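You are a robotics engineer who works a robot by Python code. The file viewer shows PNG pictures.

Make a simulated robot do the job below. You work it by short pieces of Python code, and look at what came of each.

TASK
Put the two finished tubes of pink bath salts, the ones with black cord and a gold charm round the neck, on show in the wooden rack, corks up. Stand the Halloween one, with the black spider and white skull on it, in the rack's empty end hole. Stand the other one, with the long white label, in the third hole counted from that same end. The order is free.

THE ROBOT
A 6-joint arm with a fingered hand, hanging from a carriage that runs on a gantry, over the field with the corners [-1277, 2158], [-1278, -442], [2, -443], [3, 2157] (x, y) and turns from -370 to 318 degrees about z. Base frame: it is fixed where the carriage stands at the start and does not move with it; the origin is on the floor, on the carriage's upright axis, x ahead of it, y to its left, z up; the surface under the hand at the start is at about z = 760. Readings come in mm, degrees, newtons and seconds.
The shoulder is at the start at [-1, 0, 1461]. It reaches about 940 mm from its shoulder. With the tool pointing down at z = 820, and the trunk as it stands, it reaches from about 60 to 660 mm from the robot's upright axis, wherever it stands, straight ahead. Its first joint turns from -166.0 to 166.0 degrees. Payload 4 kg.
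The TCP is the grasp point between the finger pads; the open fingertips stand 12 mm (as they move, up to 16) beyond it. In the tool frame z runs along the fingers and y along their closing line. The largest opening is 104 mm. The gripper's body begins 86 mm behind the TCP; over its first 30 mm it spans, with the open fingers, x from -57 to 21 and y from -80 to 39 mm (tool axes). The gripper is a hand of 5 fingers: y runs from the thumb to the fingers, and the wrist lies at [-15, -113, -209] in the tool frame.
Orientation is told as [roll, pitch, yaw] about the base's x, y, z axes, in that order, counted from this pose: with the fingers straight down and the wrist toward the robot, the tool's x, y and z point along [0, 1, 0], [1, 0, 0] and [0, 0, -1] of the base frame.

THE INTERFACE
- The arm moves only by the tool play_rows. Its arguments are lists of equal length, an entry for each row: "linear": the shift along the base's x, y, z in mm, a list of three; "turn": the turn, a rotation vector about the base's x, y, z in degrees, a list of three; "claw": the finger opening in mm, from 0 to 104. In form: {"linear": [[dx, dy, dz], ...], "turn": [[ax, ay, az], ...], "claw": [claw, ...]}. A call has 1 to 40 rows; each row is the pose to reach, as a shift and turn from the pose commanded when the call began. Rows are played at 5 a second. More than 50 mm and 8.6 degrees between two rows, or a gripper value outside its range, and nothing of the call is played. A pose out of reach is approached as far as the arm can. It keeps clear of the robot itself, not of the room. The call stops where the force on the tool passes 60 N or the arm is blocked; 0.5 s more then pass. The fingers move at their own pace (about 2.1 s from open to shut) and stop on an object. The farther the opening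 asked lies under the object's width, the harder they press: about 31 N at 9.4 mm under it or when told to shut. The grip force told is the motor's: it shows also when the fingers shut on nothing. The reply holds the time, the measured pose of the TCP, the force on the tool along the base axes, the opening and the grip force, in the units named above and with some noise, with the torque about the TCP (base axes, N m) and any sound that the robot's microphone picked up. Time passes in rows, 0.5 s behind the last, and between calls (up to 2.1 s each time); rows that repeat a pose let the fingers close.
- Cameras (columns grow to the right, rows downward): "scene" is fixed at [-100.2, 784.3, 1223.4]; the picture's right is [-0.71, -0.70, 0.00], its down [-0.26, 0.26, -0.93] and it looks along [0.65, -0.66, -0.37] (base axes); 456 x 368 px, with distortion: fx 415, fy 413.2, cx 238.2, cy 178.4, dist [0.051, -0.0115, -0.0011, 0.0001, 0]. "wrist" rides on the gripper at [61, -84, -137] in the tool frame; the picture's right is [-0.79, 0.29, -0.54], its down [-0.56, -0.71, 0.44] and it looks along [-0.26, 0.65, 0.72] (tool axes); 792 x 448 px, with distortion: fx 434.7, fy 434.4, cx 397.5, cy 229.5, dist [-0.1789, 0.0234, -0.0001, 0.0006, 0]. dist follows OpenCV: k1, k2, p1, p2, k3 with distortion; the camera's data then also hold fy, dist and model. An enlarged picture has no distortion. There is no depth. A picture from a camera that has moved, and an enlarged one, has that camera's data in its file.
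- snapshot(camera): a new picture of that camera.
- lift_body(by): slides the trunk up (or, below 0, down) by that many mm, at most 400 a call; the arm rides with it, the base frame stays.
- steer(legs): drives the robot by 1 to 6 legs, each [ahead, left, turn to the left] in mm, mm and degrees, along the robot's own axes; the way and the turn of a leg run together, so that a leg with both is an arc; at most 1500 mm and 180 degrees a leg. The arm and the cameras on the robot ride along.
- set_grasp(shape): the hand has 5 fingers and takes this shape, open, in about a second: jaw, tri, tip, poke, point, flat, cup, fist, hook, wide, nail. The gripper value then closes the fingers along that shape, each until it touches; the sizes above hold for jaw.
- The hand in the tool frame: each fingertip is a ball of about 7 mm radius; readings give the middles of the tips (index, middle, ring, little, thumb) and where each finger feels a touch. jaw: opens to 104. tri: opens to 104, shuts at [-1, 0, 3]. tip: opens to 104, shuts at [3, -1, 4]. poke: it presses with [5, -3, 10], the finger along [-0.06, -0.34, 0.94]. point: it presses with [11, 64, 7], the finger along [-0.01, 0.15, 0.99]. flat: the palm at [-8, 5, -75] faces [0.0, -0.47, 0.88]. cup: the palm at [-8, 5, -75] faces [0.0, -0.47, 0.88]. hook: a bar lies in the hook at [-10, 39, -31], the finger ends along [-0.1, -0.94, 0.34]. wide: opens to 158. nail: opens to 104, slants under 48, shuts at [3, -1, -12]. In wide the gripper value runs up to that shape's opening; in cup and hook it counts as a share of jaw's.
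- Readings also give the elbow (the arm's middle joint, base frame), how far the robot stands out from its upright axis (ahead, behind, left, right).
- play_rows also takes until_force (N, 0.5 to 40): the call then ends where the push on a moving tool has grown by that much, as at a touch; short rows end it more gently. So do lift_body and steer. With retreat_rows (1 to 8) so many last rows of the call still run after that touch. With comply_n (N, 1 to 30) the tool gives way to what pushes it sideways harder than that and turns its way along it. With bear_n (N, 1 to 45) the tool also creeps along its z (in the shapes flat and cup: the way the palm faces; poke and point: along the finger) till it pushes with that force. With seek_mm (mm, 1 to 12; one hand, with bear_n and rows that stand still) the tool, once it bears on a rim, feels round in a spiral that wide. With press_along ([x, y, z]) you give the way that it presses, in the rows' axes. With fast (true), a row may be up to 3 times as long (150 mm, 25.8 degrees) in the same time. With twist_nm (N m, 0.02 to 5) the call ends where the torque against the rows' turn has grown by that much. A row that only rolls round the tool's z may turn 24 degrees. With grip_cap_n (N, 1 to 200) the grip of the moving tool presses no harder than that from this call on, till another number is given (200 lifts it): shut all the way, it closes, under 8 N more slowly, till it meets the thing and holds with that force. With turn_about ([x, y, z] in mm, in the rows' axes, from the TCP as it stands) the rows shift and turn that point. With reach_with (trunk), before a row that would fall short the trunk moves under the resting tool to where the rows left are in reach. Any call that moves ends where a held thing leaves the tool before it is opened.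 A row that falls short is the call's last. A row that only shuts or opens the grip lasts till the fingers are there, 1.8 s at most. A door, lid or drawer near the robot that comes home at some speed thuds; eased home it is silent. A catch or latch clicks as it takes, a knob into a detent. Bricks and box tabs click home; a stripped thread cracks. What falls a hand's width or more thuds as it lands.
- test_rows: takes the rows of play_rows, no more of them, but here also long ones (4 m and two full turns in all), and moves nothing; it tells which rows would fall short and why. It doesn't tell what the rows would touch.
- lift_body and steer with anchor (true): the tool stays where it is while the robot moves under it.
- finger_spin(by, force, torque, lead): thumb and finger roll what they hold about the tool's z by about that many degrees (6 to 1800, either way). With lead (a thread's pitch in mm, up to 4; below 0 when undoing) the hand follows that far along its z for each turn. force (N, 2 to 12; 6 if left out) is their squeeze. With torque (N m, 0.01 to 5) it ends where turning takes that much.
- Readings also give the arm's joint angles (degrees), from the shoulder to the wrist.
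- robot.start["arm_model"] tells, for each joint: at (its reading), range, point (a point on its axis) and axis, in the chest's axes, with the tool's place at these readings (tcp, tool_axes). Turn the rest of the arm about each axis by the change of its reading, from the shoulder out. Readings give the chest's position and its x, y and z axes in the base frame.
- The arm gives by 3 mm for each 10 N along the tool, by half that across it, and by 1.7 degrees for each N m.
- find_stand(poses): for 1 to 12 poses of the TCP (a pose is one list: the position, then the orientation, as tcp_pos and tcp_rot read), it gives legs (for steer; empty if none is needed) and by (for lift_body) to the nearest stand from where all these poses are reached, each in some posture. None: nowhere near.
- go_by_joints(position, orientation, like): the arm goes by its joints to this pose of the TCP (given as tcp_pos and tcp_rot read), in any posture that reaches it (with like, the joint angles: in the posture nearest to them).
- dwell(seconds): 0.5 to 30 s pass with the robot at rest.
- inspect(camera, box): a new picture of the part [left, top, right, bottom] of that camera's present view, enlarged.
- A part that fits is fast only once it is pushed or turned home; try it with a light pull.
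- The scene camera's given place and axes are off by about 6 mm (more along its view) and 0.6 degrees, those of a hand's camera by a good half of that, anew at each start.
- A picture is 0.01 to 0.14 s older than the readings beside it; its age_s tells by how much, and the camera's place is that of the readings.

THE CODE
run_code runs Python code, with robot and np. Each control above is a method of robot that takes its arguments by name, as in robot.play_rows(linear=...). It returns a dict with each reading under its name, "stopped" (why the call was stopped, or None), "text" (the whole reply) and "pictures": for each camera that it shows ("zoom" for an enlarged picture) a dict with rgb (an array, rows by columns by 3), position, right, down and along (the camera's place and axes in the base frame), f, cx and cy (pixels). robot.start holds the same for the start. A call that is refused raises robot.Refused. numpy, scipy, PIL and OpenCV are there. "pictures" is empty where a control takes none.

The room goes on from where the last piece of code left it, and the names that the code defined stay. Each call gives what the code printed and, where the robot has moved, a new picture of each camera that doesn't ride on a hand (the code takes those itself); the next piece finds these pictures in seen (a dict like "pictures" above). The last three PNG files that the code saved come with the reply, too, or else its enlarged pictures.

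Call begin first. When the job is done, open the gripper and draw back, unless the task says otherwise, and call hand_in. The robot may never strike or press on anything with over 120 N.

Request:
begin()

```text
The code runs in /workdir/runs/start0.
time_s: 0.0
tcp_pos: [415.3, -44.9, 965.4]
tcp_rot: [0.1, 0.0, 0.0]
contact_force: [0.2, 0.1, 1.1]
torque: [0.01, -0.01, 0.03]
finger_gap: 103.8
finger_force: 0.0
shape: jaw
fingertips: [[10.7, 57.7, 2.3], [-9.6, 59.2, 4.6], [-30.8, 59.4, 0.5], [-55.5, 54.9, -18.4], [0.0, -58.7, 1.7]]
joint angles: [23.5, -1.8, 0.0, 117.4, -57.4, -73.5, 37.1]
elbow: [20.9, -10.2, 1085.4]
trunk travel left (down, up): [-491.0, 107.0]
robot x, y, heading: [1.6, -0.5, -0.1]
stands out: [492.0, 94.0, 100.0, 164.0]
chest position: [-0.5, -0.1, 1461.1]
chest axes: [[1.0, 0.0, 0.0], [0.0, 1.0, 0.0], [0.0, 0.0, 1.0]]
at 0 s; pictures: scene
```

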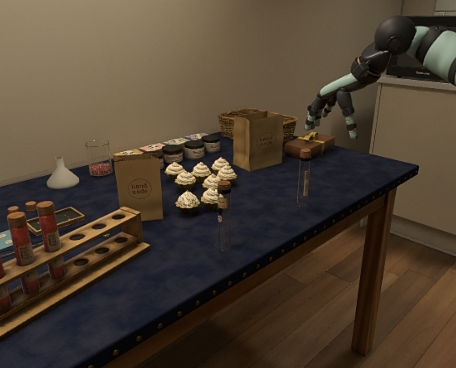

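```python
from PIL import Image
import cv2, json
print({k:v for k,v in robot.start.items() if k not in('pictures','text')})
def save(p,name,s=1):
    im=Image.fromarray(p['rgb'])
    if s!=1: im=im.resize((int(im.width*s),int(im.height*s)),Image.LANCZOS)
    im.save(name)
r=robot.snapshot(camera='wrist'); w0=r['pictures']['wrist']; print({k:v for k,v in w0.items() if k!='rgb'}); save(w0,'w.png')
r=robot.inspect(camera='scene',box=[180,130,340,270]); z1=r['pictures']['zoom']; save(z1,'z1.png'); print({k:v for k,v in z1.items() if k!='rgb'}, z1['rgb'].shape)
r=robot.inspect(camera='scene',box=[0,180,170,340]); z2=r['pictures']['zoom']; save(z2,'z2.png')
```

```text
{'stopped': None, 'time_s': 0.0, 'tcp_pos': [415.3, -44.9, 965.4], 'tcp_rot': [0.1, 0.0, 0.0], 'contact_force': [0.2, 0.1, 1.1], 'torque': [0.01, -0.01, 0.03], 'finger_gap': 103.8, 'finger_force': 0.0, 'shape': 'jaw', 'fingertips': [[10.7, 57.7, 2.3], [-9.6, 59.2, 4.6], [-30.8, 59.4, 0.5], [-55.5, 54.9, -18.4], [0.0, -58.7, 1.7]], 'joint angles': [23.5, -1.8, 0.0, 117.4, -57.4, -73.5, 37.1], 'elbow': [20.9, -10.2, 1085.4], 'trunk travel left (down, up)': [-491.0, 107.0], 'robot x, y, heading': [1.6, -0.5, -0.1], 'stands out': [492.0, 94.0, 100.0, 164.0], 'chest position': [-0.5, -0.1, 1461.1], 'chest axes': [[1.0, 0.0, 0.0], [0.0, 1.0, 0.0], [0.0, 0.0, 1.0]], 'arm_model': {'at': [23.47, -1.82, 0.0, 117.37, -57.35, -73.46, 37.12], 'range': [[-164.0, 164.0], [-66.0, 124.0], [0.0, 0.0], [2.0, 147.0], [-84.0, 84.0], [-115.0, 115.0], [-172.0, 172.0]], 'point': [[0.0, 0.0, 102.8], [0.0, 0.0, 0.0], [-3.3, 1.4, -112.7], [23.5, -10.2, -376.9], [241.8, -105.0, -304.6], [302.9, -59.8, -286.4], [345.1, -59.8, -342.4]], 'axis': [[0.0, 0.0, -1.0], [-0.3983, -0.9172, 0.0], [0.0, 0.0, 0.0], [-0.3983, -0.9172, 0.0], [0.3957, -0.1718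, -0.9022], [0.4819, -0.7974, 0.3632], [0.6019, 0.0, -0.7986]], 'slides': [False, False, False, False, False, False, False], 'tcp': [416.4, -44.8, -495.7], 'tool_axes': [[0.0, 1.0, -0.0001], [1.0, 0.0, 0.0], [0.0, -0.0001, -1.0]]}}
{'position': array([ 331.1,   15.3, 1103.3]), 'right': array([ 0.2892, -0.7884,  0.5429]), 'down': array([-0.7058, -0.5587, -0.4354]), 'along': array([ 0.6466, -0.2573, -0.7181]), 'f': 434.7, 'cx': 397.5, 'cy': 229.5, 'fy': 434.4, 'dist': array([-1.789e-01,  2.340e-02, -1.000e-04,  6.000e-04,  0.000e+00]), 'model': 'radial', 'age_s': 0.03}
{'position': array([-100.2,  784.3, 1223.4]), 'right': array([-0.7146, -0.6996,  0.    ]), 'down': array([-0.258 ,  0.2635, -0.9295]), 'along': array([ 0.6502, -0.6642, -0.3688]), 'f': 1101.5, 'cx': 170.4, 'cy': 128.8, 'age_s': 0.06} (373, 456, 3)
at 0 s; pictures: w.png, z1.png, z2.png
```

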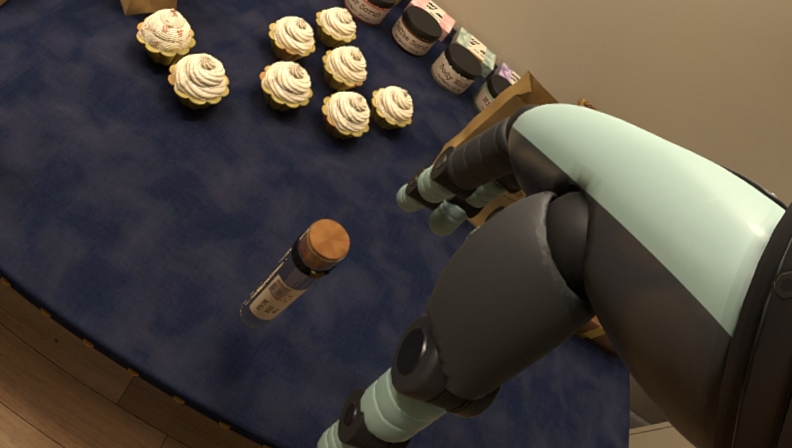

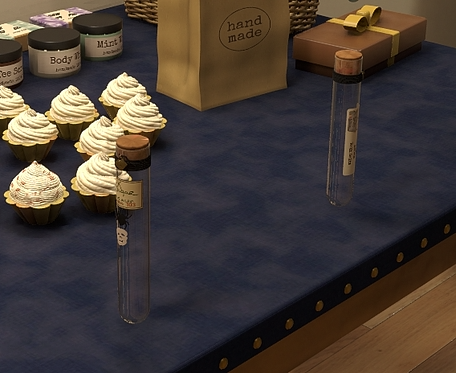

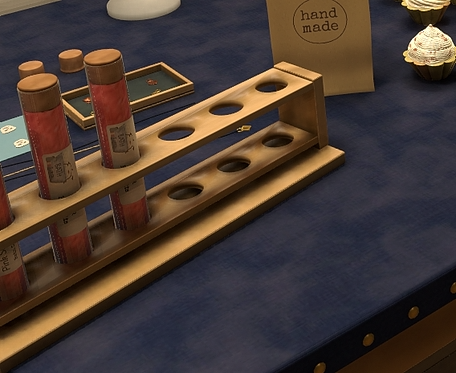

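```python
def zoom(cam,box,name=None,s=1):
    r=robot.inspect(camera=cam,box=box); z=r['pictures']['zoom']
    if name: save(z,name,s)
    return z
def ray(p,u,v):
    fy=p.get('fy',p['f'])
    if 'dist' in p:
        K=np.array([[p['f'],0,p['cx']],[0,fy,p['cy']],[0,0,1]])
        x,y=cv2.undistortPointsIter(np.array([[[u,v]]],float),K,np.array(p['dist'],float),None,None,(3,100,1e-9))[0,0]
    else:
        x,y=(u-p['cx'])/p['f'],(v-p['cy'])/fy
    d=x*np.array(p['right'])+y*np.array(p['down'])+np.array(p['along'])
    return np.array(p['position'],float),d/np.linalg.norm(d)
def onz(p,u,v,z):
    o,d=ray(p,u,v); return o+d*(z-o[2])/d[2]
def proj(p,P):
    P=np.atleast_2d(np.array(P,float))-np.array(p['position'])
    x=P@np.array(p['right']);y=P@np.array(p['down']);z=P@np.array(p['along'])
    x=x/z;y=y/z
    if 'dist' in p:
        k1,k2,p1,p2,k3=p['dist'];r2=x*x+y*y
        q=1+k1*r2+k2*r2**2+k3*r2**3
        x,y=x*q+2*p1*x*y+p2*(r2+2*x*x),y*q+p1*(r2+2*y*y)+2*p2*x*y
    return np.stack([x*p['f']+p['cx'],y*p.get('fy',p['f'])+p['cy']],1)
def tri(rays):
    A=np.zeros((3,3));b=np.zeros(3)
    for o,d in rays:
        M=np.eye(3)-np.outer(d,d);A+=M;b+=M@o
    P=np.linalg.solve(A,b)
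    return P,[float(np.linalg.norm((np.eye(3)-np.outer(d,d))@(P-o))) for o,d in rays]
np.set_printoptions(precision=1,suppress=True)
za=zoom('scene',[185,172,265,258],'za.png',2)
zb=zoom('scene',[265,138,345,214],'zb.png',2)
zc=zoom('wrist',[220,205,380,340],'zc.png',1)
print(za['rgb'].shape,zb['rgb'].shape,zc['rgb'].shape)
print(onz(z1,134,320,760),onz(z1,340,203,760))
print(tri([ray(z1,349,54),ray(w0,329,240)]))
```

```text
(373, 456, 3) (373, 456, 3) (447, 792, 3)
[449.6 263.9 760. ] [461.4 -25.8 760. ]
(array([461.1, -19.3, 916. ]), [3.7007319901383102, 3.70073199013833])
at 0 s; pictures: za.png, zb.png, zc.png
```

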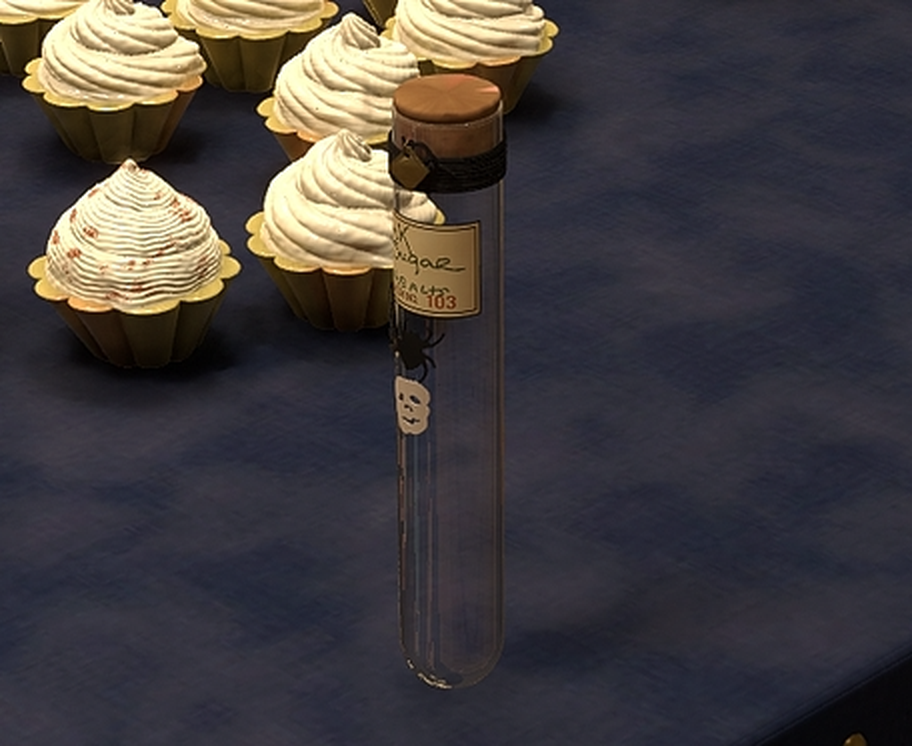

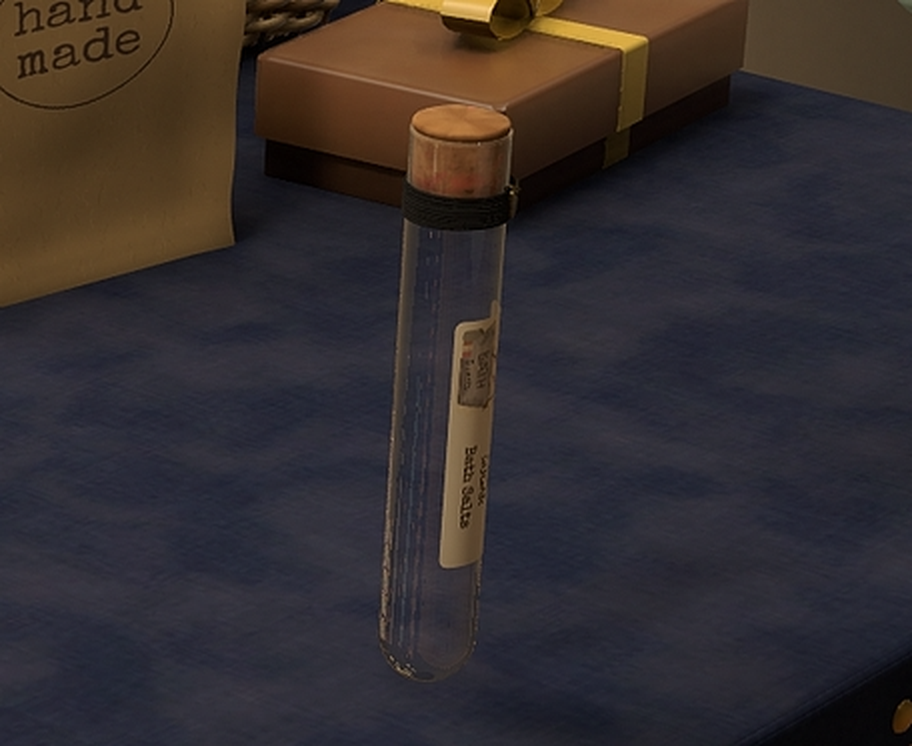

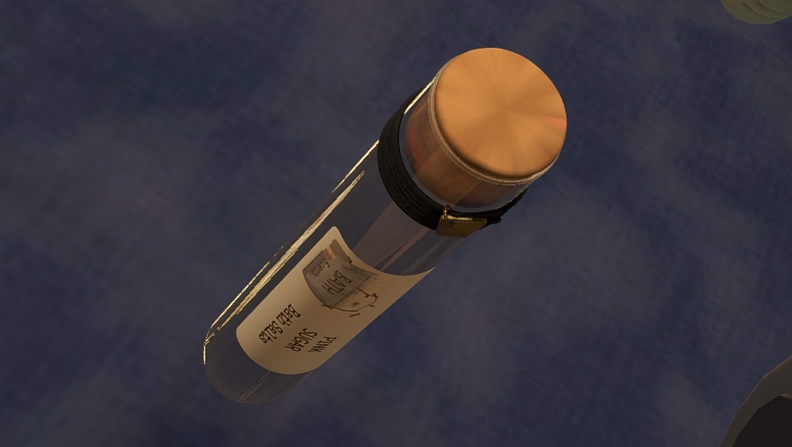

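```python
zd=zoom('scene',[50,195,160,285],'zd.png',2)
ze=zoom('scene',[0,190,110,340],'ze.png',2)
s0=robot.snapshot(camera='scene')['pictures']['scene']; save(s0,'s.png',2.5)
for z in (760,780,800,820,840,860):
    print(z,[onz(z2,u,v,z) for u,v in [(272,87),(226,109),(177,133)]],[onz(z2,u,v,z) for u,v in [(277,141),(233,166),(186,192)]], onz(z2,345,165,z))
```

```text
760 [array([743.7, 338.1, 760. ]), array([733.7, 395.9, 760. ]), array([722.8, 452.6, 760. ])] [array([641.2, 393.7, 760. ]), array([630.2, 444.9, 760. ]), array([620.6, 494.2, 760. ])] [559.7 373.5 760. ]
780 [array([707.3, 357.4, 780. ]), array([697.7, 412.6, 780. ]), array([687.3, 466.9, 780. ])] [array([609.2, 410.6, 780. ]), array([598.7, 459.6, 780. ]), array([589.5, 506.7, 780. ])] [531.2 391.2 780. ]
800 [array([670.9, 376.6, 800. ]), array([661.7, 429.4, 800. ]), array([651.8, 481.2, 800. ])] [array([577.2, 427.4, 800. ]), array([567.2, 474.2, 800. ]), array([558.4, 519.3, 800. ])] [502.7 408.9 800. ]
820 [array([634.5, 395.9, 820. ]), array([625.7, 446.2, 820. ]), array([616.3, 495.5, 820. ])] [array([545.2, 444.3, 820. ]), array([535.7, 488.8, 820. ]), array([527.3, 531.8, 820. ])] [474.3 426.7 820. ]
840 [array([598. , 415.1, 840. ]), array([589.7, 462.9, 840. ]), array([580.8, 509.8, 840. ])] [array([513.2, 461.1, 840. ]), array([504.1, 503.5, 840. ]), array([496.2, 544.3, 840. ])] [445.8 444.4 840. ]
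860 [array([561.6, 434.4, 860. ]), array([553.7, 479.7, 860. ]), array([545.2, 524.2, 860. ])] [array([481.2, 478. , 860. ]), array([472.6, 518.1, 860. ]), array([465.1, 556.8, 860. ])] [417.3 462.1 860. ]
at 0 s; pictures: zd.png, ze.png, s.png
```

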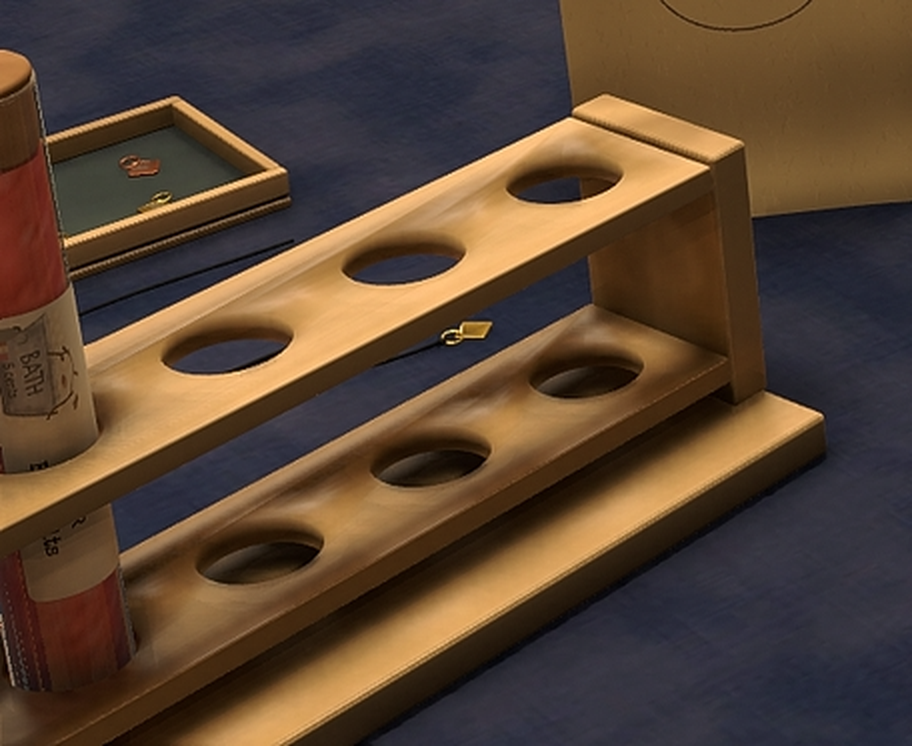

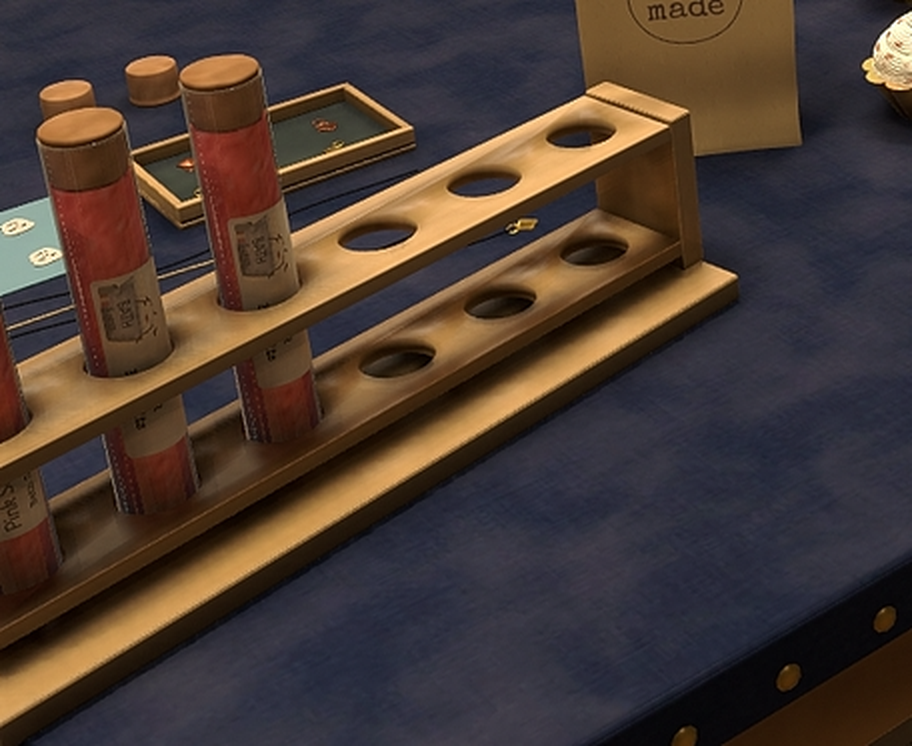

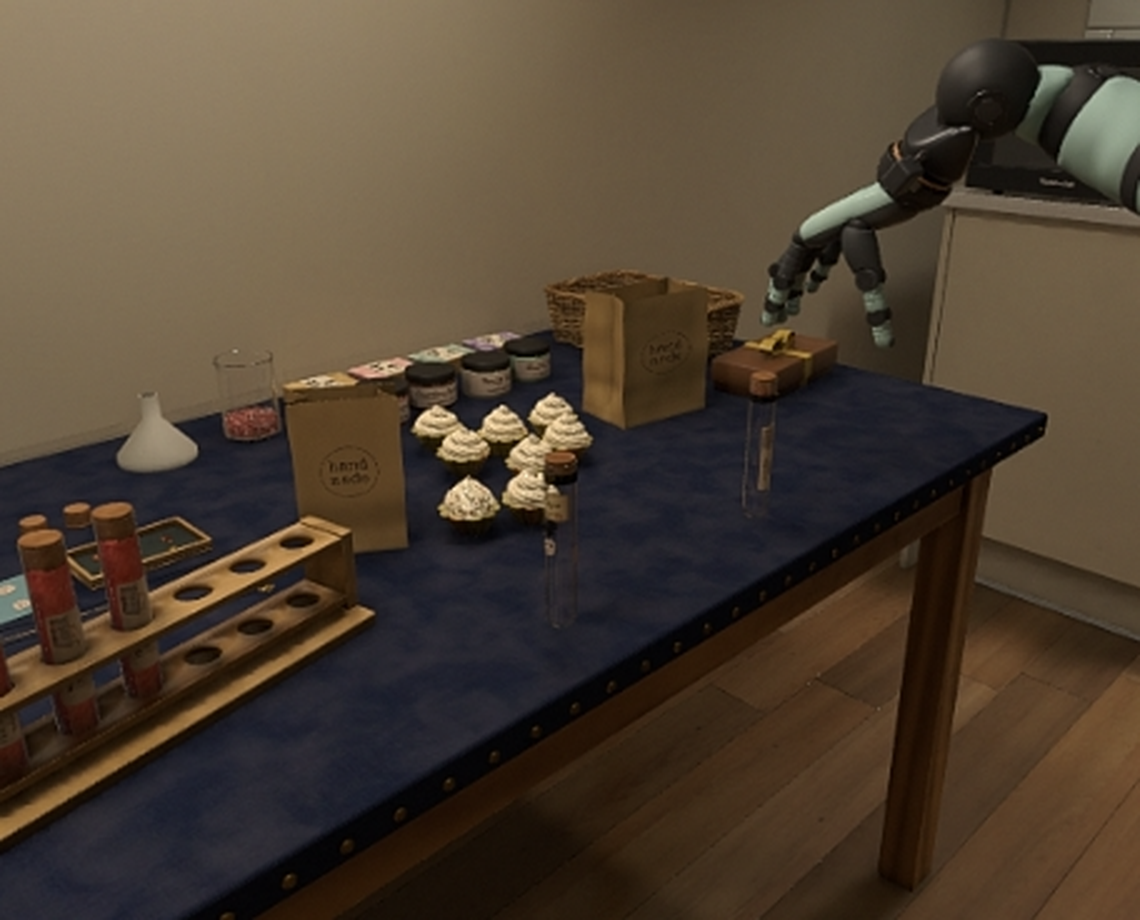

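```python
from scipy.spatial.transform import Rotation as Rot
R0=np.array([[0,1,0],[1,0,0],[0,0,-1.]]).T
def Rof(rot): return Rot.from_euler('xyz',rot,degrees=True).as_matrix()@R0
cur=robot.start
claw=104
def show(r,keys=('stopped','tcp_pos','tcp_rot','contact_force','torque','finger_gap','finger_force','joint angles')):
    print({k:r.get(k) for k in keys})
def rows_to(pos=None,rot=None,step=30,astep=6,c=None,hold=1):
    p0=np.array(cur['tcp_pos']); 
    d=np.zeros(3) if pos is None else np.array(pos,float)-p0
    w=np.zeros(3) if rot is None else Rot.from_matrix(Rof(rot)@Rof(cur['tcp_rot']).T).as_rotvec(degrees=True)
    n=int(max(1,np.ceil(np.linalg.norm(d)/step),np.ceil(np.linalg.norm(w)/astep)))
    t=list(np.arange(1,n+1)/n)+[1]*hold
    return dict(linear=[list(map(float,d*s)) for s in t],turn=[list(map(float,w*s)) for s in t],claw=[float(claw if c is None else c)]*len(t))
def move(pos=None,rot=None,step=30,astep=6,hold=1,quiet=False,**kw):
    global cur
    r=robot.play_rows(**rows_to(pos,rot,step,astep,None,hold),**kw); cur=r
    if not quiet: show(r)
    return r
def rel(d,step=30,hold=1,**kw):
    return move(np.array(cur['tcp_pos'])+np.array(d,float),None,step,hold=hold,**kw)
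def snap(name=None,s=1):
    r=robot.snapshot(camera='wrist'); p=r['pictures']['wrist']
    p['tcp_pos']=cur['tcp_pos'];p['tcp_rot']=cur['tcp_rot']
    if name: save(p,name,s)
    return p
w0['tcp_pos']=cur['tcp_pos'];w0['tcp_rot']=cur['tcp_rot']
move([415,-45,1040],[0,0,0])
w1=snap('w1.png')
print(robot.test_rows(**rows_to([585,-45,1040],[0,0,0],step=60))['text'])
print(robot.test_rows(**rows_to([585,-45,900],[0,0,0],step=60))['text'])
print(robot.find_stand(poses=[[585,422,1050,0,0,0],[585,422,900,0,0,0],[568,515,1050,0,0,10],[568,515,900,0,0,10]]))
```

```text
{'stopped': None, 'tcp_pos': [416.0, -44.6, 986.4], 'tcp_rot': [-0.2, -0.3, 0.1], 'contact_force': [0.2, -0.2, 0.1], 'torque': [0.02, 0.03, 0.04], 'finger_gap': 103.8, 'finger_force': 0.0, 'joint angles': [25.8, 3.8, 0.0, 118.9, -83.3, -74.7, 61.9]}
every row is in reach
fingertips at the last pose, as now bent (base frame): [[643.0, -34.0, 1036.0], [644.0, -55.0, 1035.0], [644.0, -76.0, 1039.0], [640.0, -100.0, 1057.0], [526.0, -45.0, 1037.0]]
every row is in reach
fingertips at the last pose, as now bent (base frame): [[643.0, -34.0, 896.0], [644.0, -55.0, 895.0], [644.0, -76.0, 899.0], [640.0, -100.0, 917.0], [526.0, -45.0, 897.0]]
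{'stopped': None, 'text': 'legs: [[0.0, 300.0, 0.0]]\nby: -100.0', 'legs': [[0.0, 300.0, 0.0]], 'by': -100.0, 'pictures': {}}
at 1 s; pictures: scene, w1.png
```

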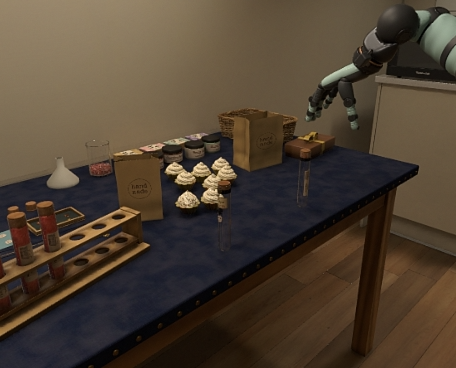

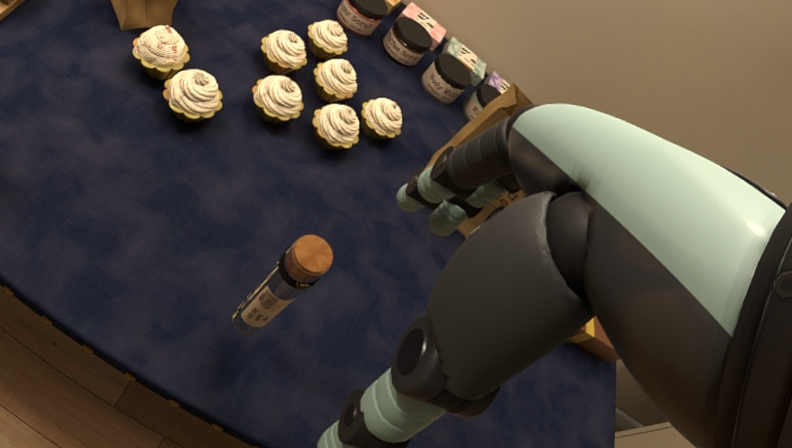

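```python
print(cur['text'])
am=robot.start['arm_model']
from scipy.optimize import least_squares
AT=np.array(am['at']);RG=np.array(am['range']);PT=np.array(am['point']);AX=np.array(am['axis'])
def fk(q):
    R=np.eye(3);t=np.zeros(3)
    for i in range(7):
        if i==2: continue
        Ri=Rot.from_rotvec(AX[i]/np.linalg.norm(AX[i])*np.radians(q[i]-AT[i])).as_matrix()
        t=t+R@(PT[i]-Ri@PT[i]);R=R@Ri
    return R@np.array(am['tcp'])+t, R@np.array(am['tool_axes']).T
idx=[0,1,3,4,5,6]
def ik(p,rot,chest,q0=None,head=0):
    q0=np.array(cur['joint angles'] if q0 is None else q0,float)
    H=Rot.from_euler('z',head,degrees=True).as_matrix()
    Rt=H.T@Rof(rot); pt=H.T@(np.array(p,float)-np.array(chest,float))
    def f(x):
        q=q0.copy();q[idx]=x;P,R=fk(q)
        return np.r_[P-pt,3*Rot.from_matrix(R@Rt.T).as_rotvec(degrees=True)]
    s=least_squares(f,q0[idx]);q=q0.copy();q[idx]=s.x
    m=np.minimum(q-RG[:,0],RG[:,1]-q)[idx].min()
    return q,np.linalg.norm(s.fun),m
print(fk(cur['joint angles'])[0]+cur['chest position'])
for x,y in [(460,-20),(460,-120),(460,80),(585,0),(585,-100),(585,100)]:
  for z in (890,950,1010,1060):
    for ch in (1461,1561):
        q,e,m=ik([x,y,z],[0,0,0],[0,0,ch],AT)
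        print(x,y,z,ch,q,round(e,1),round(m))
```

```text
time_s: 0.8
tcp_pos: [416.0, -44.6, 986.4]
tcp_rot: [-0.2, -0.3, 0.1]
contact_force: [0.2, -0.2, 0.1]
torque: [0.02, 0.03, 0.04]
finger_gap: 103.8
finger_force: 0.0
shape: jaw
fingertips: [[10.7, 57.7, 2.3], [-9.6, 59.2, 4.6], [-30.8, 59.4, 0.5], [-55.5, 54.9, -18.4], [0.0, -58.7, 1.7]]
joint angles: [25.8, 3.8, 0.0, 118.9, -83.3, -74.7, 61.9]
elbow: [52.7, -25.3, 1089.4]
out of reach, approached as far as the arm can: row 1 (row 1: joint 4 at its end (1 is at the shoulder); short by 4.0 mm and 0.0 degrees)
joints allow a turn about the tool's z of: [0.0, 0.0]
trunk travel left (down, up): [-491.0, 107.0]
robot x, y, heading: [1.6, -0.5, -0.1]
stands out: [492.0, 95.0, 100.0, 185.0]
chest position: [-0.6, -0.1, 1461.1]
chest axes: [[1.0, 0.0, 0.0], [0.0, 1.0, 0.0], [0.0, 0.0, 1.0]]
[415.5 -45.2 986.1]
460 -20 890 1461 [  8.1  -2.2   0.  101.5 -10.5 -62.2   2.8] 0.0 46
460 -20 890 1561 [  7.1  -0.6   0.   82.   -6.  -44.4  -1.5] 0.0 65
460 -20 950 1461 [ 10.4  -0.4   0.  110.5 -21.2 -72.4  11.9] 0.0 36
460 -20 950 1561 [  7.6  -2.1   0.   94.4  -8.  -55.2   0.5] 0.0 53
460 -20 1010 1461 [  18.5   15.     0.   112.7 -100.5  -78.8   85.7] 0.0 -16
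460 -20 1010 1561 [  8.6  -1.9   0.  104.7 -12.6 -65.6   4.6] 0.0 42
460 -20 1060 1461 [  1.7   6.3   0.  123.8  18.3 -93.3 -19.6] 0.0 22
460 -20 1060 1561 [ 11.3   0.3   0.  111.8 -25.5 -74.1  15.6] 0.0 35
460 -120 890 1461 [ 28.3   3.1   0.   96.  -35.7 -60.7   8.8] 0.0 48
460 -120 890 1561 [ 25.7   3.8   0.   76.7 -21.4 -44.3  -5.7] 0.0 63
460 -120 950 1461 [ 31.5   7.1   0.  103.6 -57.9 -68.2  29.9] 0.0 26
460 -120 950 1561 [ 27.    2.5   0.   89.2 -28.1 -54.5   1.4] 0.0 56
460 -120 1010 1461 [ 33.3  17.8   0.  107.4 -98.6 -70.5  71.5] 0.0 -15
460 -120 1010 1561 [ 29.2   3.9   0.   98.9 -41.2 -63.5  14. ] 0.0 43
460 -120 1060 1461 [  30.5   28.1    0.   110.7 -130.2  -66.4  107.5] 0.0 -46
460 -120 1060 1561 [ 32.1   8.4   0.  104.5 -63.6 -69.1  35.4] 0.0 20
460 80 890 1461 [-14.8  -1.2   0.  100.5  19.  -61.9  -5. ] 0.0 47
460 80 890 1561 [-13.    0.2   0.   81.   11.  -44.5   2.8] 0.0 66
460 80 950 1461 [-18.1   1.4   0.  109.1  36.2 -71.5 -20.1] 0.0 38
460 80 950 1561 [-13.8  -1.3   0.   93.5  14.6 -55.1  -0.9] 0.0 54
460 80 1010 1461 [   2.    15.5    0.   111.7 -100.2  -88.8   98.6] 0.0 -16
460 80 1010 1561 [-15.5  -0.7   0.  103.6  22.6 -65.2  -8.2] 0.0 43
460 80 1060 1461 [ -3.9   7.9   0.  122.8 -31.8 -94.5  34.9] 0.0 21
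460 80 1060 1561 [-19.2   2.5   0.  110.1  42.3 -72.9 -25.4] 0.0 37
585 0 890 1461 [  2.2  17.    0.   77.3  -2.5 -57.3   0.3] 0.0 58
585 0 890 1561 [  2.1  21.1   0.   53.1  -1.6 -37.2  -0.7] 0.0 51
585 0 950 1461 [  2.5  17.5   0.   87.1  -3.9 -67.6   1.6] 0.0 47
585 0 950 1561 [  2.2  17.7   0.   69.1  -2.  -49.9  -0.2] 0.0 65
585 0 1010 1461 [  3.3  19.7   0.   94.8  -9.2 -77.3   6.3] 0.0 38
585 0 1010 1561 [  2.3  17.    0.   80.8  -2.8 -60.8   0.6] 0.0 54
585 0 1060 1461 [ 10.   27.5   0.   95.5 -59.6 -83.   51.3] 0.0 24
585 0 1060 1561 [  2.5  17.7   0.   88.5  -4.3 -69.2   2. ] 0.0 46
585 -100 890 1461 [ 16.5  19.8   0.   73.1 -17.7 -55.8   1.5] 0.0 59
585 -100 890 1561 [ 15.5  24.5   0.   47.6 -11.4 -35.5  -5.8] 0.0 46
585 -100 950 1461 [ 17.8  20.7   0.   82.7 -26.3 -65.4   9.8] 0.0 50
585 -100 950 1561 [ 16.   20.6   0.   64.8 -14.5 -48.6  -1.9] 0.0 63
585 -100 1010 1461 [ 20.3  24.7   0.   88.5 -45.8 -73.   28. ] 0.0 38
585 -100 1010 1561 [ 16.9  19.9   0.   76.7 -19.9 -59.2   3.7] 0.0 56
585 -100 1060 1461 [ 22.7  32.3   0.   88.9 -75.3 -76.1  56.5] 0.0 9
585 -100 1060 1561 [ 18.1  21.1   0.   83.9 -28.5 -66.9  11.9] 0.0 48
585 100 890 1461 [-12.4  18.5   0.   75.   13.5 -56.5  -1.4] 0.0 59
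585 100 890 1561 [-11.6  22.9   0.   50.2   8.7 -36.3   4.2] 0.0 48
585 100 950 1461 [-13.5  19.3   0.   84.7  20.5 -66.4  -8.1] 0.0 49
585 100 950 1561 [-12.   19.3   0.   66.8  11.  -49.2   1.2] 0.0 65
585 100 1010 1461 [-16.1  22.9   0.   90.9  39.1 -74.6 -25.1] 0.0 40
585 100 1010 1561 [-12.7  18.5   0.   78.6  15.3 -59.9  -3.1] 0.0 55
585 100 1060 1461 [ -1.4  28.3   0.   94.6 -50.1 -87.3  51.3] 12.3 28
585 100 1060 1561 [-13.8  19.6   0.   86.   22.4 -67.9  -9.8] 0.0 47
at 1 s; pictures: none, as the robot has not moved
```

```python
r=robot.lift_body(by=95); cur=r; show(r); print(r['chest position'])
move([415,-45,1040],[0,0,0])
w2=snap('w2.png')
move([440,-20,990],[0,0,0])
w3=snap('w3.png')
```

```text
{'stopped': None, 'tcp_pos': [416.0, -44.7, 1079.8], 'tcp_rot': [-0.2, -0.3, 0.1], 'contact_force': [-0.4, 0.7, -0.2], 'torque': [0.02, -0.02, 0.0], 'finger_gap': 103.8, 'finger_force': 0.1, 'joint angles': [25.8, 4.2, 0.0, 118.8, -84.7, -74.7, 63.4]}
[0.2, -0.4, 1554.6]
{'stopped': None, 'tcp_pos': [414.3, -43.8, 1040.4], 'tcp_rot': [0.1, 0.2, 0.2], 'contact_force': [0.0, -0.1, -0.1], 'torque': [-0.01, -0.04, 0.03], 'finger_gap': 103.8, 'finger_force': 0.0, 'joint angles': [21.0, -4.7, 0.0, 115.4, -42.3, -71.1, 23.7]}
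{'stopped': None, 'tcp_pos': [439.3, -21.2, 989.7], 'tcp_rot': [0.0, 0.1, -0.3], 'contact_force': [-0.4, -1.2, -0.5], 'torque': [-0.01, 0.0, -0.01], 'finger_gap': 103.8, 'finger_force': 0.1, 'joint angles': [8.6, -5.1, 0.0, 105.5, -11.0, -63.3, 3.1]}
at 4 s; pictures: scene, w2.png, w3.png
```

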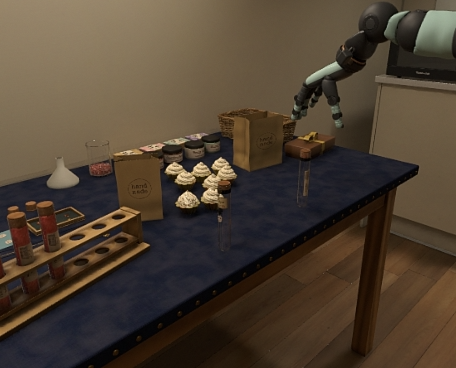

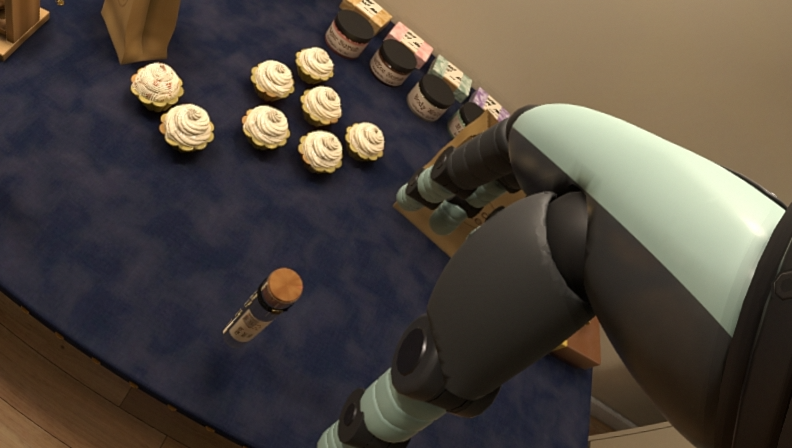

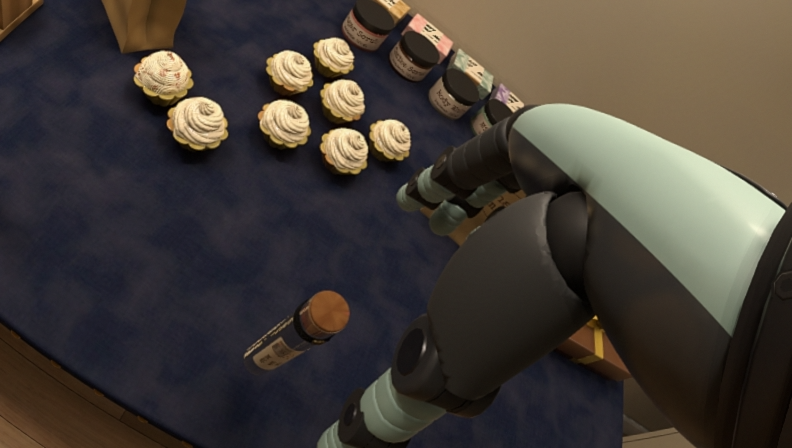

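```python
views=[w0,w1,w2,w3]
plan=[([440,-20,1010],[0,0,30]),([460,-60,1010],[0,0,55]),([470,0,1010],[0,0,-30]),([430,40,1010],[0,0,-55]),([450,-20,1010],[15,0,0]),([480,-20,1010],[0,15,0]),([420,0,1010],[-15,-10,0])]
for p,ro in plan:
    print(p,ro,ik(p,ro,cur['chest position'],[8,-5,0,105,-11,-63,3]))
```

```text
[440, -20, 1010] [0, 0, 30] (array([ 26.6,   7.8,   0. ,  97.2, -77.3, -59. ,  24.8]), np.float64(1.6540073437159134e-13), np.float64(6.709767037977244))
[460, -60, 1010] [0, 0, 55] (array([ 31.8,  24.5,   0. ,  72.3, -95.9, -52.8,  11.3]), np.float64(6.925485003193801e-12), np.float64(-11.890478230732938))
[470, 0, 1010] [0, 0, -30] (array([-18.3,   7. ,   0. ,  97.6,  67.4, -60.9, -22.7]), np.float64(5.786692571138082e-13), np.float64(16.582034052463825))
[430, 40, 1010] [0, 0, -55] (array([-31.2,  15.5,   0. ,  88.1, 103.9, -51.8, -22.2]), np.float64(1.4209418277847668e-12), np.float64(-19.909225251330852))
[450, -20, 1010] [15, 0, 0] (array([ 25.8,   2.5,   0. , 100.4, -59.2, -58.5,  41.6]), np.float64(3.363973385221962e-12), np.float64(24.81181355361594))
[480, -20, 1010] [0, 15, 0] (array([ 10.2,  11.7,   0. ,  93.8, -31.8, -82.7,  22.1]), np.float64(1.2405139570899177e-12), np.float64(32.250692157046814))
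[420, 0, 1010] [-15, -10, 0] (array([-19.1, -11.3,   0. , 111. ,  40.9, -48.6, -28.1]), np.float64(8.051204824744342e-13), np.float64(36.0238625915466))
at 4 s; pictures: none, as the robot has not moved
```

```python
plan=[([450,20,1010],[0,0,28]),([470,-60,1010],[0,0,-30]),([450,-20,1010],[15,0,0]),([480,-20,1010],[0,15,0]),([420,0,1010],[-15,-10,0]),([470,-90,1000],[0,0,0]),([430,70,1010],[0,0,0])]
rel([0,0,20])
for i,(p,ro) in enumerate(plan):
    q,e,m=ik(p,ro,cur['chest position'],[8,-5,0,105,-11,-63,3])
    if m<10: print('skip',p,ro,m); continue
    move(p,ro,hold=3); views.append(snap())
ims=[cv2.resize(v['rgb'],None,fx=.5,fy=.5,interpolation=cv2.INTER_AREA) for v in views[4:]]
while len(ims)%3: ims.append(ims[0]*0)
Image.fromarray(np.vstack([np.hstack(ims[i:i+3]) for i in range(0,len(ims),3)])).save('m.png')
```

```text
{'stopped': None, 'tcp_pos': [440.4, -20.3, 1010.0], 'tcp_rot': [0.0, 0.0, -0.4], 'contact_force': [0.1, 0.9, 0.4], 'torque': [0.01, 0.02, 0.02], 'finger_gap': 103.8, 'finger_force': 0.0, 'joint angles': [9.2, -4.8, 0.0, 108.8, -13.2, -66.6, 5.1]}
{'stopped': None, 'tcp_pos': [449.2, 18.2, 1010.9], 'tcp_rot': [0.0, -0.2, 28.0], 'contact_force': [-0.6, -0.2, -1.0], 'torque': [-0.03, 0.02, -0.01], 'finger_gap': 103.8, 'finger_force': 0.1, 'joint angles': [19.2, 5.7, 0.0, 99.1, -66.4, -61.1, 22.8]}
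{'stopped': None, 'tcp_pos': [470.6, -58.7, 1009.2], 'tcp_rot': [-0.1, 0.4, -30.2], 'contact_force': [0.2, 0.5, 0.2], 'torque': [0.01, -0.01, -0.01], 'finger_gap': 103.8, 'finger_force': 0.0, 'joint angles': [-7.7, 5.0, 0.0, 99.2, 54.8, -63.3, -19.8]}
{'stopped': None, 'tcp_pos': [450.3, -20.1, 1010.6], 'tcp_rot': [15.3, -0.4, -0.2], 'contact_force': [-0.3, 0.4, -0.6], 'torque': [0.01, -0.01, -0.01], 'finger_gap': 103.8, 'finger_force': 0.0, 'joint angles': [25.9, 2.5, 0.0, 100.2, -58.8, -58.0, 41.3]}
{'stopped': None, 'tcp_pos': [479.3, -21.6, 1007.5], 'tcp_rot': [0.0, 15.4, 0.5], 'contact_force': [-0.3, -0.3, 0.3], 'torque': [0.02, 0.02, -0.02], 'finger_gap': 103.8, 'finger_force': 0.2, 'joint angles': [10.9, 12.1, 0.0, 93.2, -34.9, -82.6, 24.1]}
{'stopped': None, 'tcp_pos': [420.9, 1.4, 1010.5], 'tcp_rot': [-15.2, -10.3, -0.3], 'contact_force': [0.5, -0.2, -0.3], 'torque': [0.0, 0.01, -0.01], 'finger_gap': 103.8, 'finger_force': 0.0, 'joint angles': [-19.9, -10.9, 0.0, 110.8, 42.3, -48.3, -28.6]}
{'stopped': None, 'tcp_pos': [470.9, -90.5, 1004.3], 'tcp_rot': [0.0, 0.0, -0.1], 'contact_force': [0.1, 0.1, -0.4], 'torque': [0.03, -0.03, 0.02], 'finger_gap': 103.8, 'finger_force': 0.0, 'joint angles': [22.9, 3.0, 0.0, 99.5, -32.5, -64.1, 11.3]}
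{'stopped': None, 'tcp_pos': [429.0, 70.2, 1006.7], 'tcp_rot': [0.0, -0.2, 0.3], 'contact_force': [0.2, -0.5, -0.5], 'torque': [-0.01, 0.02, -0.04], 'finger_gap': 103.8, 'finger_force': 0.0, 'joint angles': [-14.9, -5.6, 0.0, 109.4, 21.7, -66.0, -8.3]}
at 19 s; pictures: scene, m.png
```

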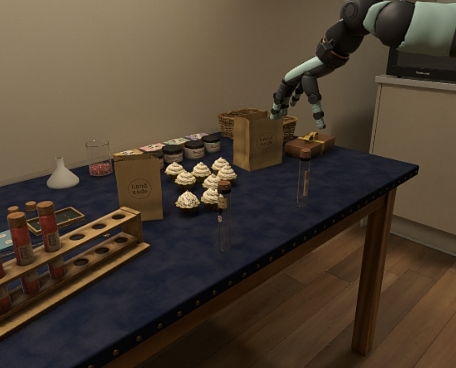

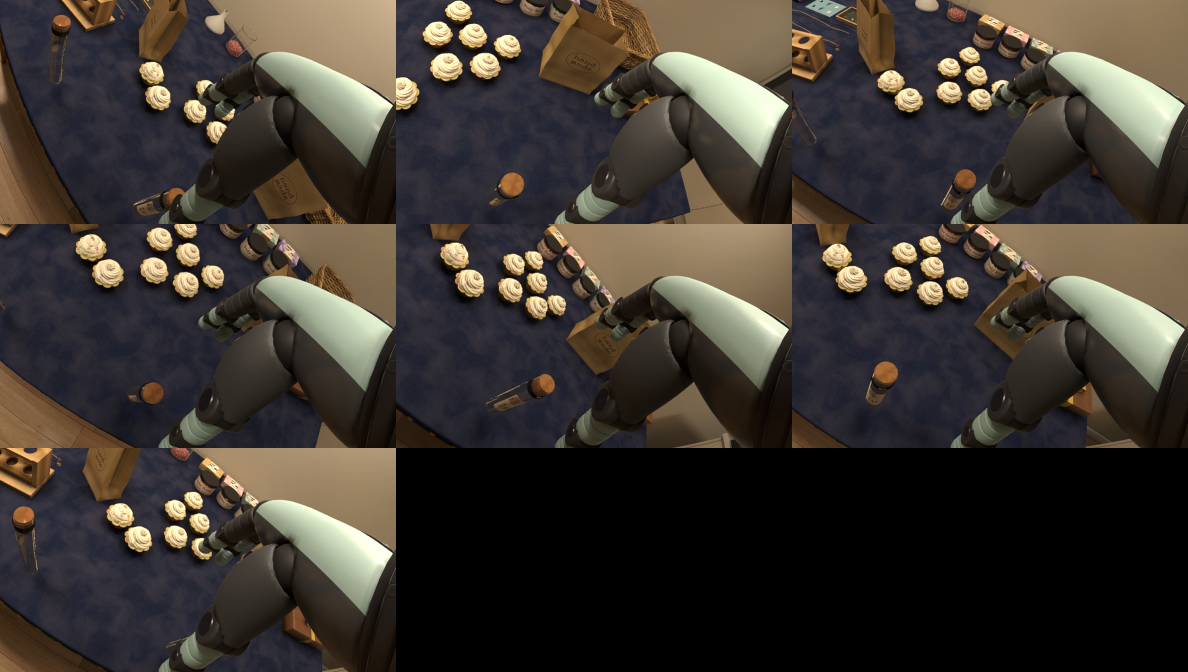

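```python
mask=np.full((448,792),255,np.uint8)
cv2.fillPoly(mask,[np.array([[385,190],[440,140],[510,95],[570,90],[792,180],[792,448],[305,448],[380,350],[425,290],[425,245],[390,220]])],0)
sift=cv2.SIFT_create(contrastThreshold=0.015)
cl=cv2.createCLAHE(3.0,(8,8))
def feats(v):
    g=cv2.cvtColor(v['rgb'],cv2.COLOR_RGB2GRAY)
    g=cl.apply(g)
    k,d=sift.detectAndCompute(g,mask)
    pts=np.array([x.pt for x in k])
    K=np.array([[v['f'],0,v['cx']],[0,v['fy'],v['cy']],[0,0,1]])
    n=cv2.undistortPointsIter(pts[:,None,:],K,np.array(v['dist'],float),None,None,(3,100,1e-9))[:,0]
    n=np.c_[n,np.ones(len(n))]
    return n/np.linalg.norm(n,axis=1)[:,None],d
def camR(v): return np.array([v['right'],v['down'],v['along']],float).T
def buildmatches(views):
    F=[feats(v) for v in views]; bf=cv2.BFMatcher(); M=[]
    for i in range(len(views)):
        for j in range(i+1,len(views)):
            b=np.array(views[j]['position'])-np.array(views[i]['position'])
            if np.linalg.norm(b)<25: continue
            ms=[m for m,n in bf.knnMatch(F[i][1],F[j][1],k=2) if m.distance<.72*n.distance]
            if len(ms)<5: continue
            a=F[i][0][[m.queryIdx for m in ms]];c=F[j][0][[m.trainIdx for m in ms]]
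            e=epi(a@camR(views[i]).T,c@camR(views[j]).T,b)
            ok=abs(e)<8
            if ok.sum()>=5: M.append((i,j,a[ok],c[ok]))
    return M
def epi(d1,d2,b):
    b=b/np.linalg.norm(b)
    n1=np.cross(b,d1);n2=np.cross(b,d2)
    return 434*np.sum(n1*d2,1)/np.sqrt(np.sum(n1*n1,1)+np.sum(n2*n2,1))
M=buildmatches(views); print(len(M),sum(len(m[2]) for m in M))
def calib(views,M,x0=None):
    N=len(views)
    def poses(x):
        dR=Rot.from_rotvec(x[3:6],degrees=True).as_matrix(); out=[]
        for k,v in enumerate(views):
            R=camR(v); y=x[6+6*k:12+6*k]
            out.append((np.array(v['position'])+R@x[:3]+y[:3],Rot.from_rotvec(y[3:],degrees=True).as_matrix()@R@dR))
        return out
    def f(x):
        P=poses(x); res=[]
        for i,j,a,c in M:
            e=epi(a@P[i][1].T,c@P[j][1].T,P[j][0]-P[i][0])/0.4
            res.append(np.sign(e)*np.sqrt(2*np.log1p(e*e/2)))
        res.append(x[:3]/3.5);res.append(x[3:6]/.4)
        y=x[6:].reshape(N,6);res.append((y[:,:3]/.3).ravel());res.append((y[:,3:]/.08).ravel())
        return np.concatenate(res)
    s=least_squares(f,np.zeros(6+6*N),max_nfev=40)
    cov=np.linalg.inv(s.jac.T@s.jac)
    return s,np.sqrt(np.diag(cov))[:6],poses(s.x)
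s,sd,PP=calib(views,M)
np.set_printoptions(precision=2,suppress=True)
print(s.x[:6],sd,np.sqrt(np.mean(s.fun**2)));print(s.x[6:].reshape(-1,6))
for v in views[:11]:
    print(Rof(v['tcp_rot']).T@(np.array(v['position'])-v['tcp_pos']))
```

```text
52 12564
[ 0.44  6.26 -2.7   0.16 -0.01 -0.21] [0.52 0.55 0.69 0.09 0.08 0.08] 0.807179421454881
[[ 0.98  0.39 -0.7   0.04 -0.01 -0.  ]
 [-0.33 -0.32  0.3   0.04  0.08 -0.03]
 [ 0.72  0.41 -0.48  0.06 -0.1   0.  ]
 [-1.21  1.19 -0.27 -0.06  0.01  0.03]
 [-0.06 -0.75  0.06  0.05 -0.04 -0.03]
 [-0.07 -0.64  0.13 -0.03 -0.05  0.  ]
 [-0.62 -0.12 -0.08 -0.01 -0.    0.01]
 [ 0.1   0.15  0.54  0.05 -0.08 -0.04]
 [-0.57 -0.46  0.56 -0.02  0.14  0.06]
 [ 0.72 -0.03  0.22 -0.08  0.1  -0.04]
 [ 0.34  0.19 -0.28 -0.08 -0.01 -0.  ]]
[  60.44  -84.2  -137.79]
[  60.47  -84.38 -136.46]
[  60.43  -84.27 -137.3 ]
[  60.37  -82.46 -137.26]
[  61.84  -84.09 -136.69]
[  62.01  -84.05 -136.43]
[  61.14  -83.24 -137.42]
[  61.2   -85.54 -137.83]
[  61.88  -83.39 -137.1 ]
[  61.55  -85.51 -137.1 ]
[  59.74  -84.21 -138.39]
at 19 s; pictures: none, as the robot has not moved
```

```python
for k in range(5):
    r=robot.dwell(seconds=0.5); cur=r
    r2=robot.snapshot(camera='wrist'); p=r2['pictures']['wrist']
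    print(r['tcp_pos'],r['tcp_rot'],p['position'],np.round(p['along']*100,2),r2.get('tcp_pos'))
CAL=s.x[:6].copy()
def fix(v,cal=None):
    cal=CAL if cal is None else cal
    R=camR(v); R2=R@Rot.from_rotvec(cal[3:],degrees=True).as_matrix()
    o=dict(v); o['position']=np.array(v['position'])+R@cal[:3]; o['right'],o['down'],o['along']=R2.T
    return o
z=zoom('wrist',[380,160,500,250])
tips=np.array(cur['fingertips'])@Rof(cur['tcp_rot']).T+cur['tcp_pos']
im=z['rgb'].copy()
for zz,col in((z,(255,0,0)),(fix(z),(0,255,255))):
    for t in tips[:3]:
        u=proj(zz,t)[0]; rr=7*zz['f']/np.linalg.norm(t-zz['position'])
        cv2.circle(im,(int(u[0]),int(u[1])),int(rr),col,1)
Image.fromarray(im).save('t.png')
```

```text
[429.1, 70.0, 1006.7] [0.1, -0.2, 0.3] [ 344.2  129.4 1144.9] [ 64.96 -25.03 -71.8 ] None
[429.1, 70.0, 1006.7] [0.1, -0.2, 0.3] [ 344.2  129.4 1144.9] [ 64.96 -25.02 -71.8 ] None
[429.1, 70.0, 1006.7] [0.1, -0.2, 0.3] [ 344.2  129.4 1144.9] [ 64.96 -25.02 -71.8 ] None
[429.1, 70.1, 1006.7] [0.1, -0.2, 0.3] [ 344.2  129.4 1144.9] [ 64.96 -25.02 -71.8 ] None
[429.1, 70.1, 1006.7] [0.1, -0.2, 0.3] [ 344.2  129.4 1144.9] [ 64.96 -25.02 -71.8 ] None
at 21 s; pictures: scene, t.png
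```

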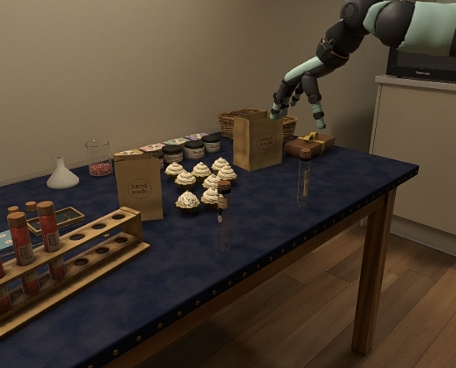

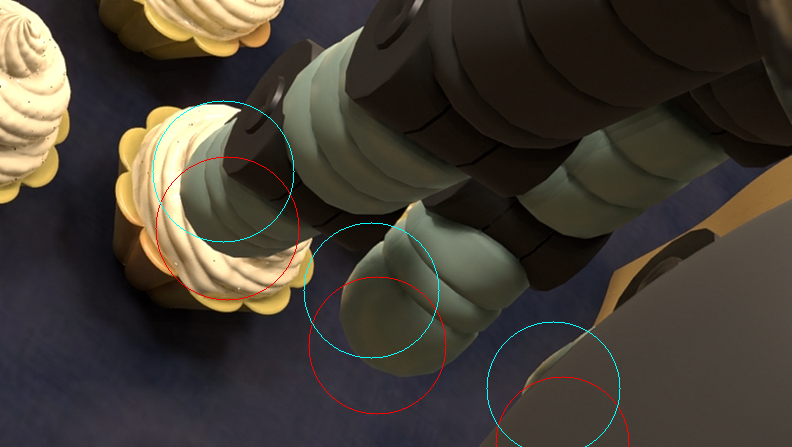

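```python
off=np.array([Rof(v['tcp_rot']).T@(np.array(v['position'])-v['tcp_pos']) for v in views]); om=off.mean(0); print(om)
dev=np.array([np.array(v['position'])-v['tcp_pos']-Rof(v['tcp_rot'])@om for v in views])
def calib(views,M,sp=.8,sr=.1):
    N=len(views)
    def poses(x):
        dR=Rot.from_rotvec(x[3:6],degrees=True).as_matrix(); out=[]
        for k,v in enumerate(views):
            R=camR(v); y=x[6+6*k:12+6*k]
            out.append((np.array(v['position'])+R@x[:3]+y[:3],Rot.from_rotvec(y[3:],degrees=True).as_matrix()@R@dR))
        return out
    def f(x):
        P=poses(x); res=[]
        for i,j,a,c in M:
            e=epi(a@P[i][1].T,c@P[j][1].T,P[j][0]-P[i][0])/0.4
            res.append(np.sign(e)*np.sqrt(2*np.log1p(e*e/2)))
        res.append(x[:3]/3);res.append(x[3:6]/.35)
        y=x[6:].reshape(N,6);res.append((y[:,:3]/sp).ravel());res.append((y[:,3:]/sr).ravel())
        return np.concatenate(res)
    s=least_squares(f,np.zeros(6+6*N),max_nfev=40)
    cov=np.linalg.inv(s.jac.T@s.jac)
    return s,np.sqrt(np.diag(cov))[:6],poses(s.x)
s,sd,PP=calib(views,M)
print(s.x[:6],sd); Y=s.x[6:].reshape(-1,6); print(np.c_[Y,dev]); print((Y[:,:3]*dev).sum()/(dev*dev).sum())
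v2=[dict(v,position=np.array(v['tcp_pos'])+Rof(v['tcp_rot'])@om) for v in views]
s2,sd2,PP2=calib(v2,M); print(s2.x[:6],sd2); print(s2.x[6:].reshape(-1,6))
```

```text
[  61.01  -84.12 -137.25]
[ 0.5   5.55 -2.32  0.18 -0.04 -0.21] [1.13 1.21 1.46 0.13 0.13 0.13]
[[ 1.01  0.49 -0.72  0.03 -0.01 -0.   -0.08 -0.57  0.54]
 [-0.37 -0.37  0.26  0.05  0.07 -0.03 -0.26 -0.54 -0.8 ]
 [ 0.73  0.34 -0.58  0.06 -0.1   0.   -0.15 -0.58  0.05]
 [-1.3   1.38 -0.33 -0.08 -0.    0.03  1.66 -0.65  0.  ]
 [ 0.13 -1.16  0.03  0.06 -0.06 -0.03 -0.36  0.75 -0.56]
 [-0.24 -0.52  0.15  0.02 -0.05  0.01  0.57  0.83 -0.83]
 [-0.67 -0.1  -0.23 -0.   -0.01  0.01  0.88  0.07  0.2 ]
 [ 0.2   0.28  0.84  0.03 -0.06 -0.03 -1.22  0.18  0.94]
 [-0.58 -0.62  0.59  0.    0.14  0.07  0.79  0.8  -0.24]
 [ 0.81 -0.    0.28 -0.09  0.11 -0.03 -1.39  0.55 -0.15]
 [ 0.29  0.27 -0.28 -0.09 -0.02 -0.01 -0.08 -1.26  1.14]]
-0.49359141527047884
[-0.45  5.54 -2.91  0.16 -0.02 -0.25] [1.14 1.21 1.46 0.13 0.13 0.13]
[[ 0.76 -0.18 -0.38  0.02 -0.01 -0.  ]
 [-0.79 -0.98 -0.59  0.04  0.07 -0.03]
 [ 0.43 -0.3  -0.34  0.06 -0.1   0.  ]
 [ 0.29  0.77 -0.43 -0.09 -0.01  0.03]
 [ 0.03 -0.02 -0.5   0.06 -0.04 -0.03]
 [ 0.13  0.1  -0.67  0.02 -0.06  0.01]
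 [ 0.21 -0.16 -0.19 -0.01 -0.    0.01]
 [-0.61  0.52  1.68  0.02 -0.05 -0.04]
 [-0.12  0.48  0.48  0.01  0.14  0.08]
 [-0.43  0.2   0.17 -0.08  0.12 -0.03]
 [ 0.1  -0.43  0.77 -0.1  -0.02 -0.01]]
at 21 s; pictures: none, as the robot has not moved
```

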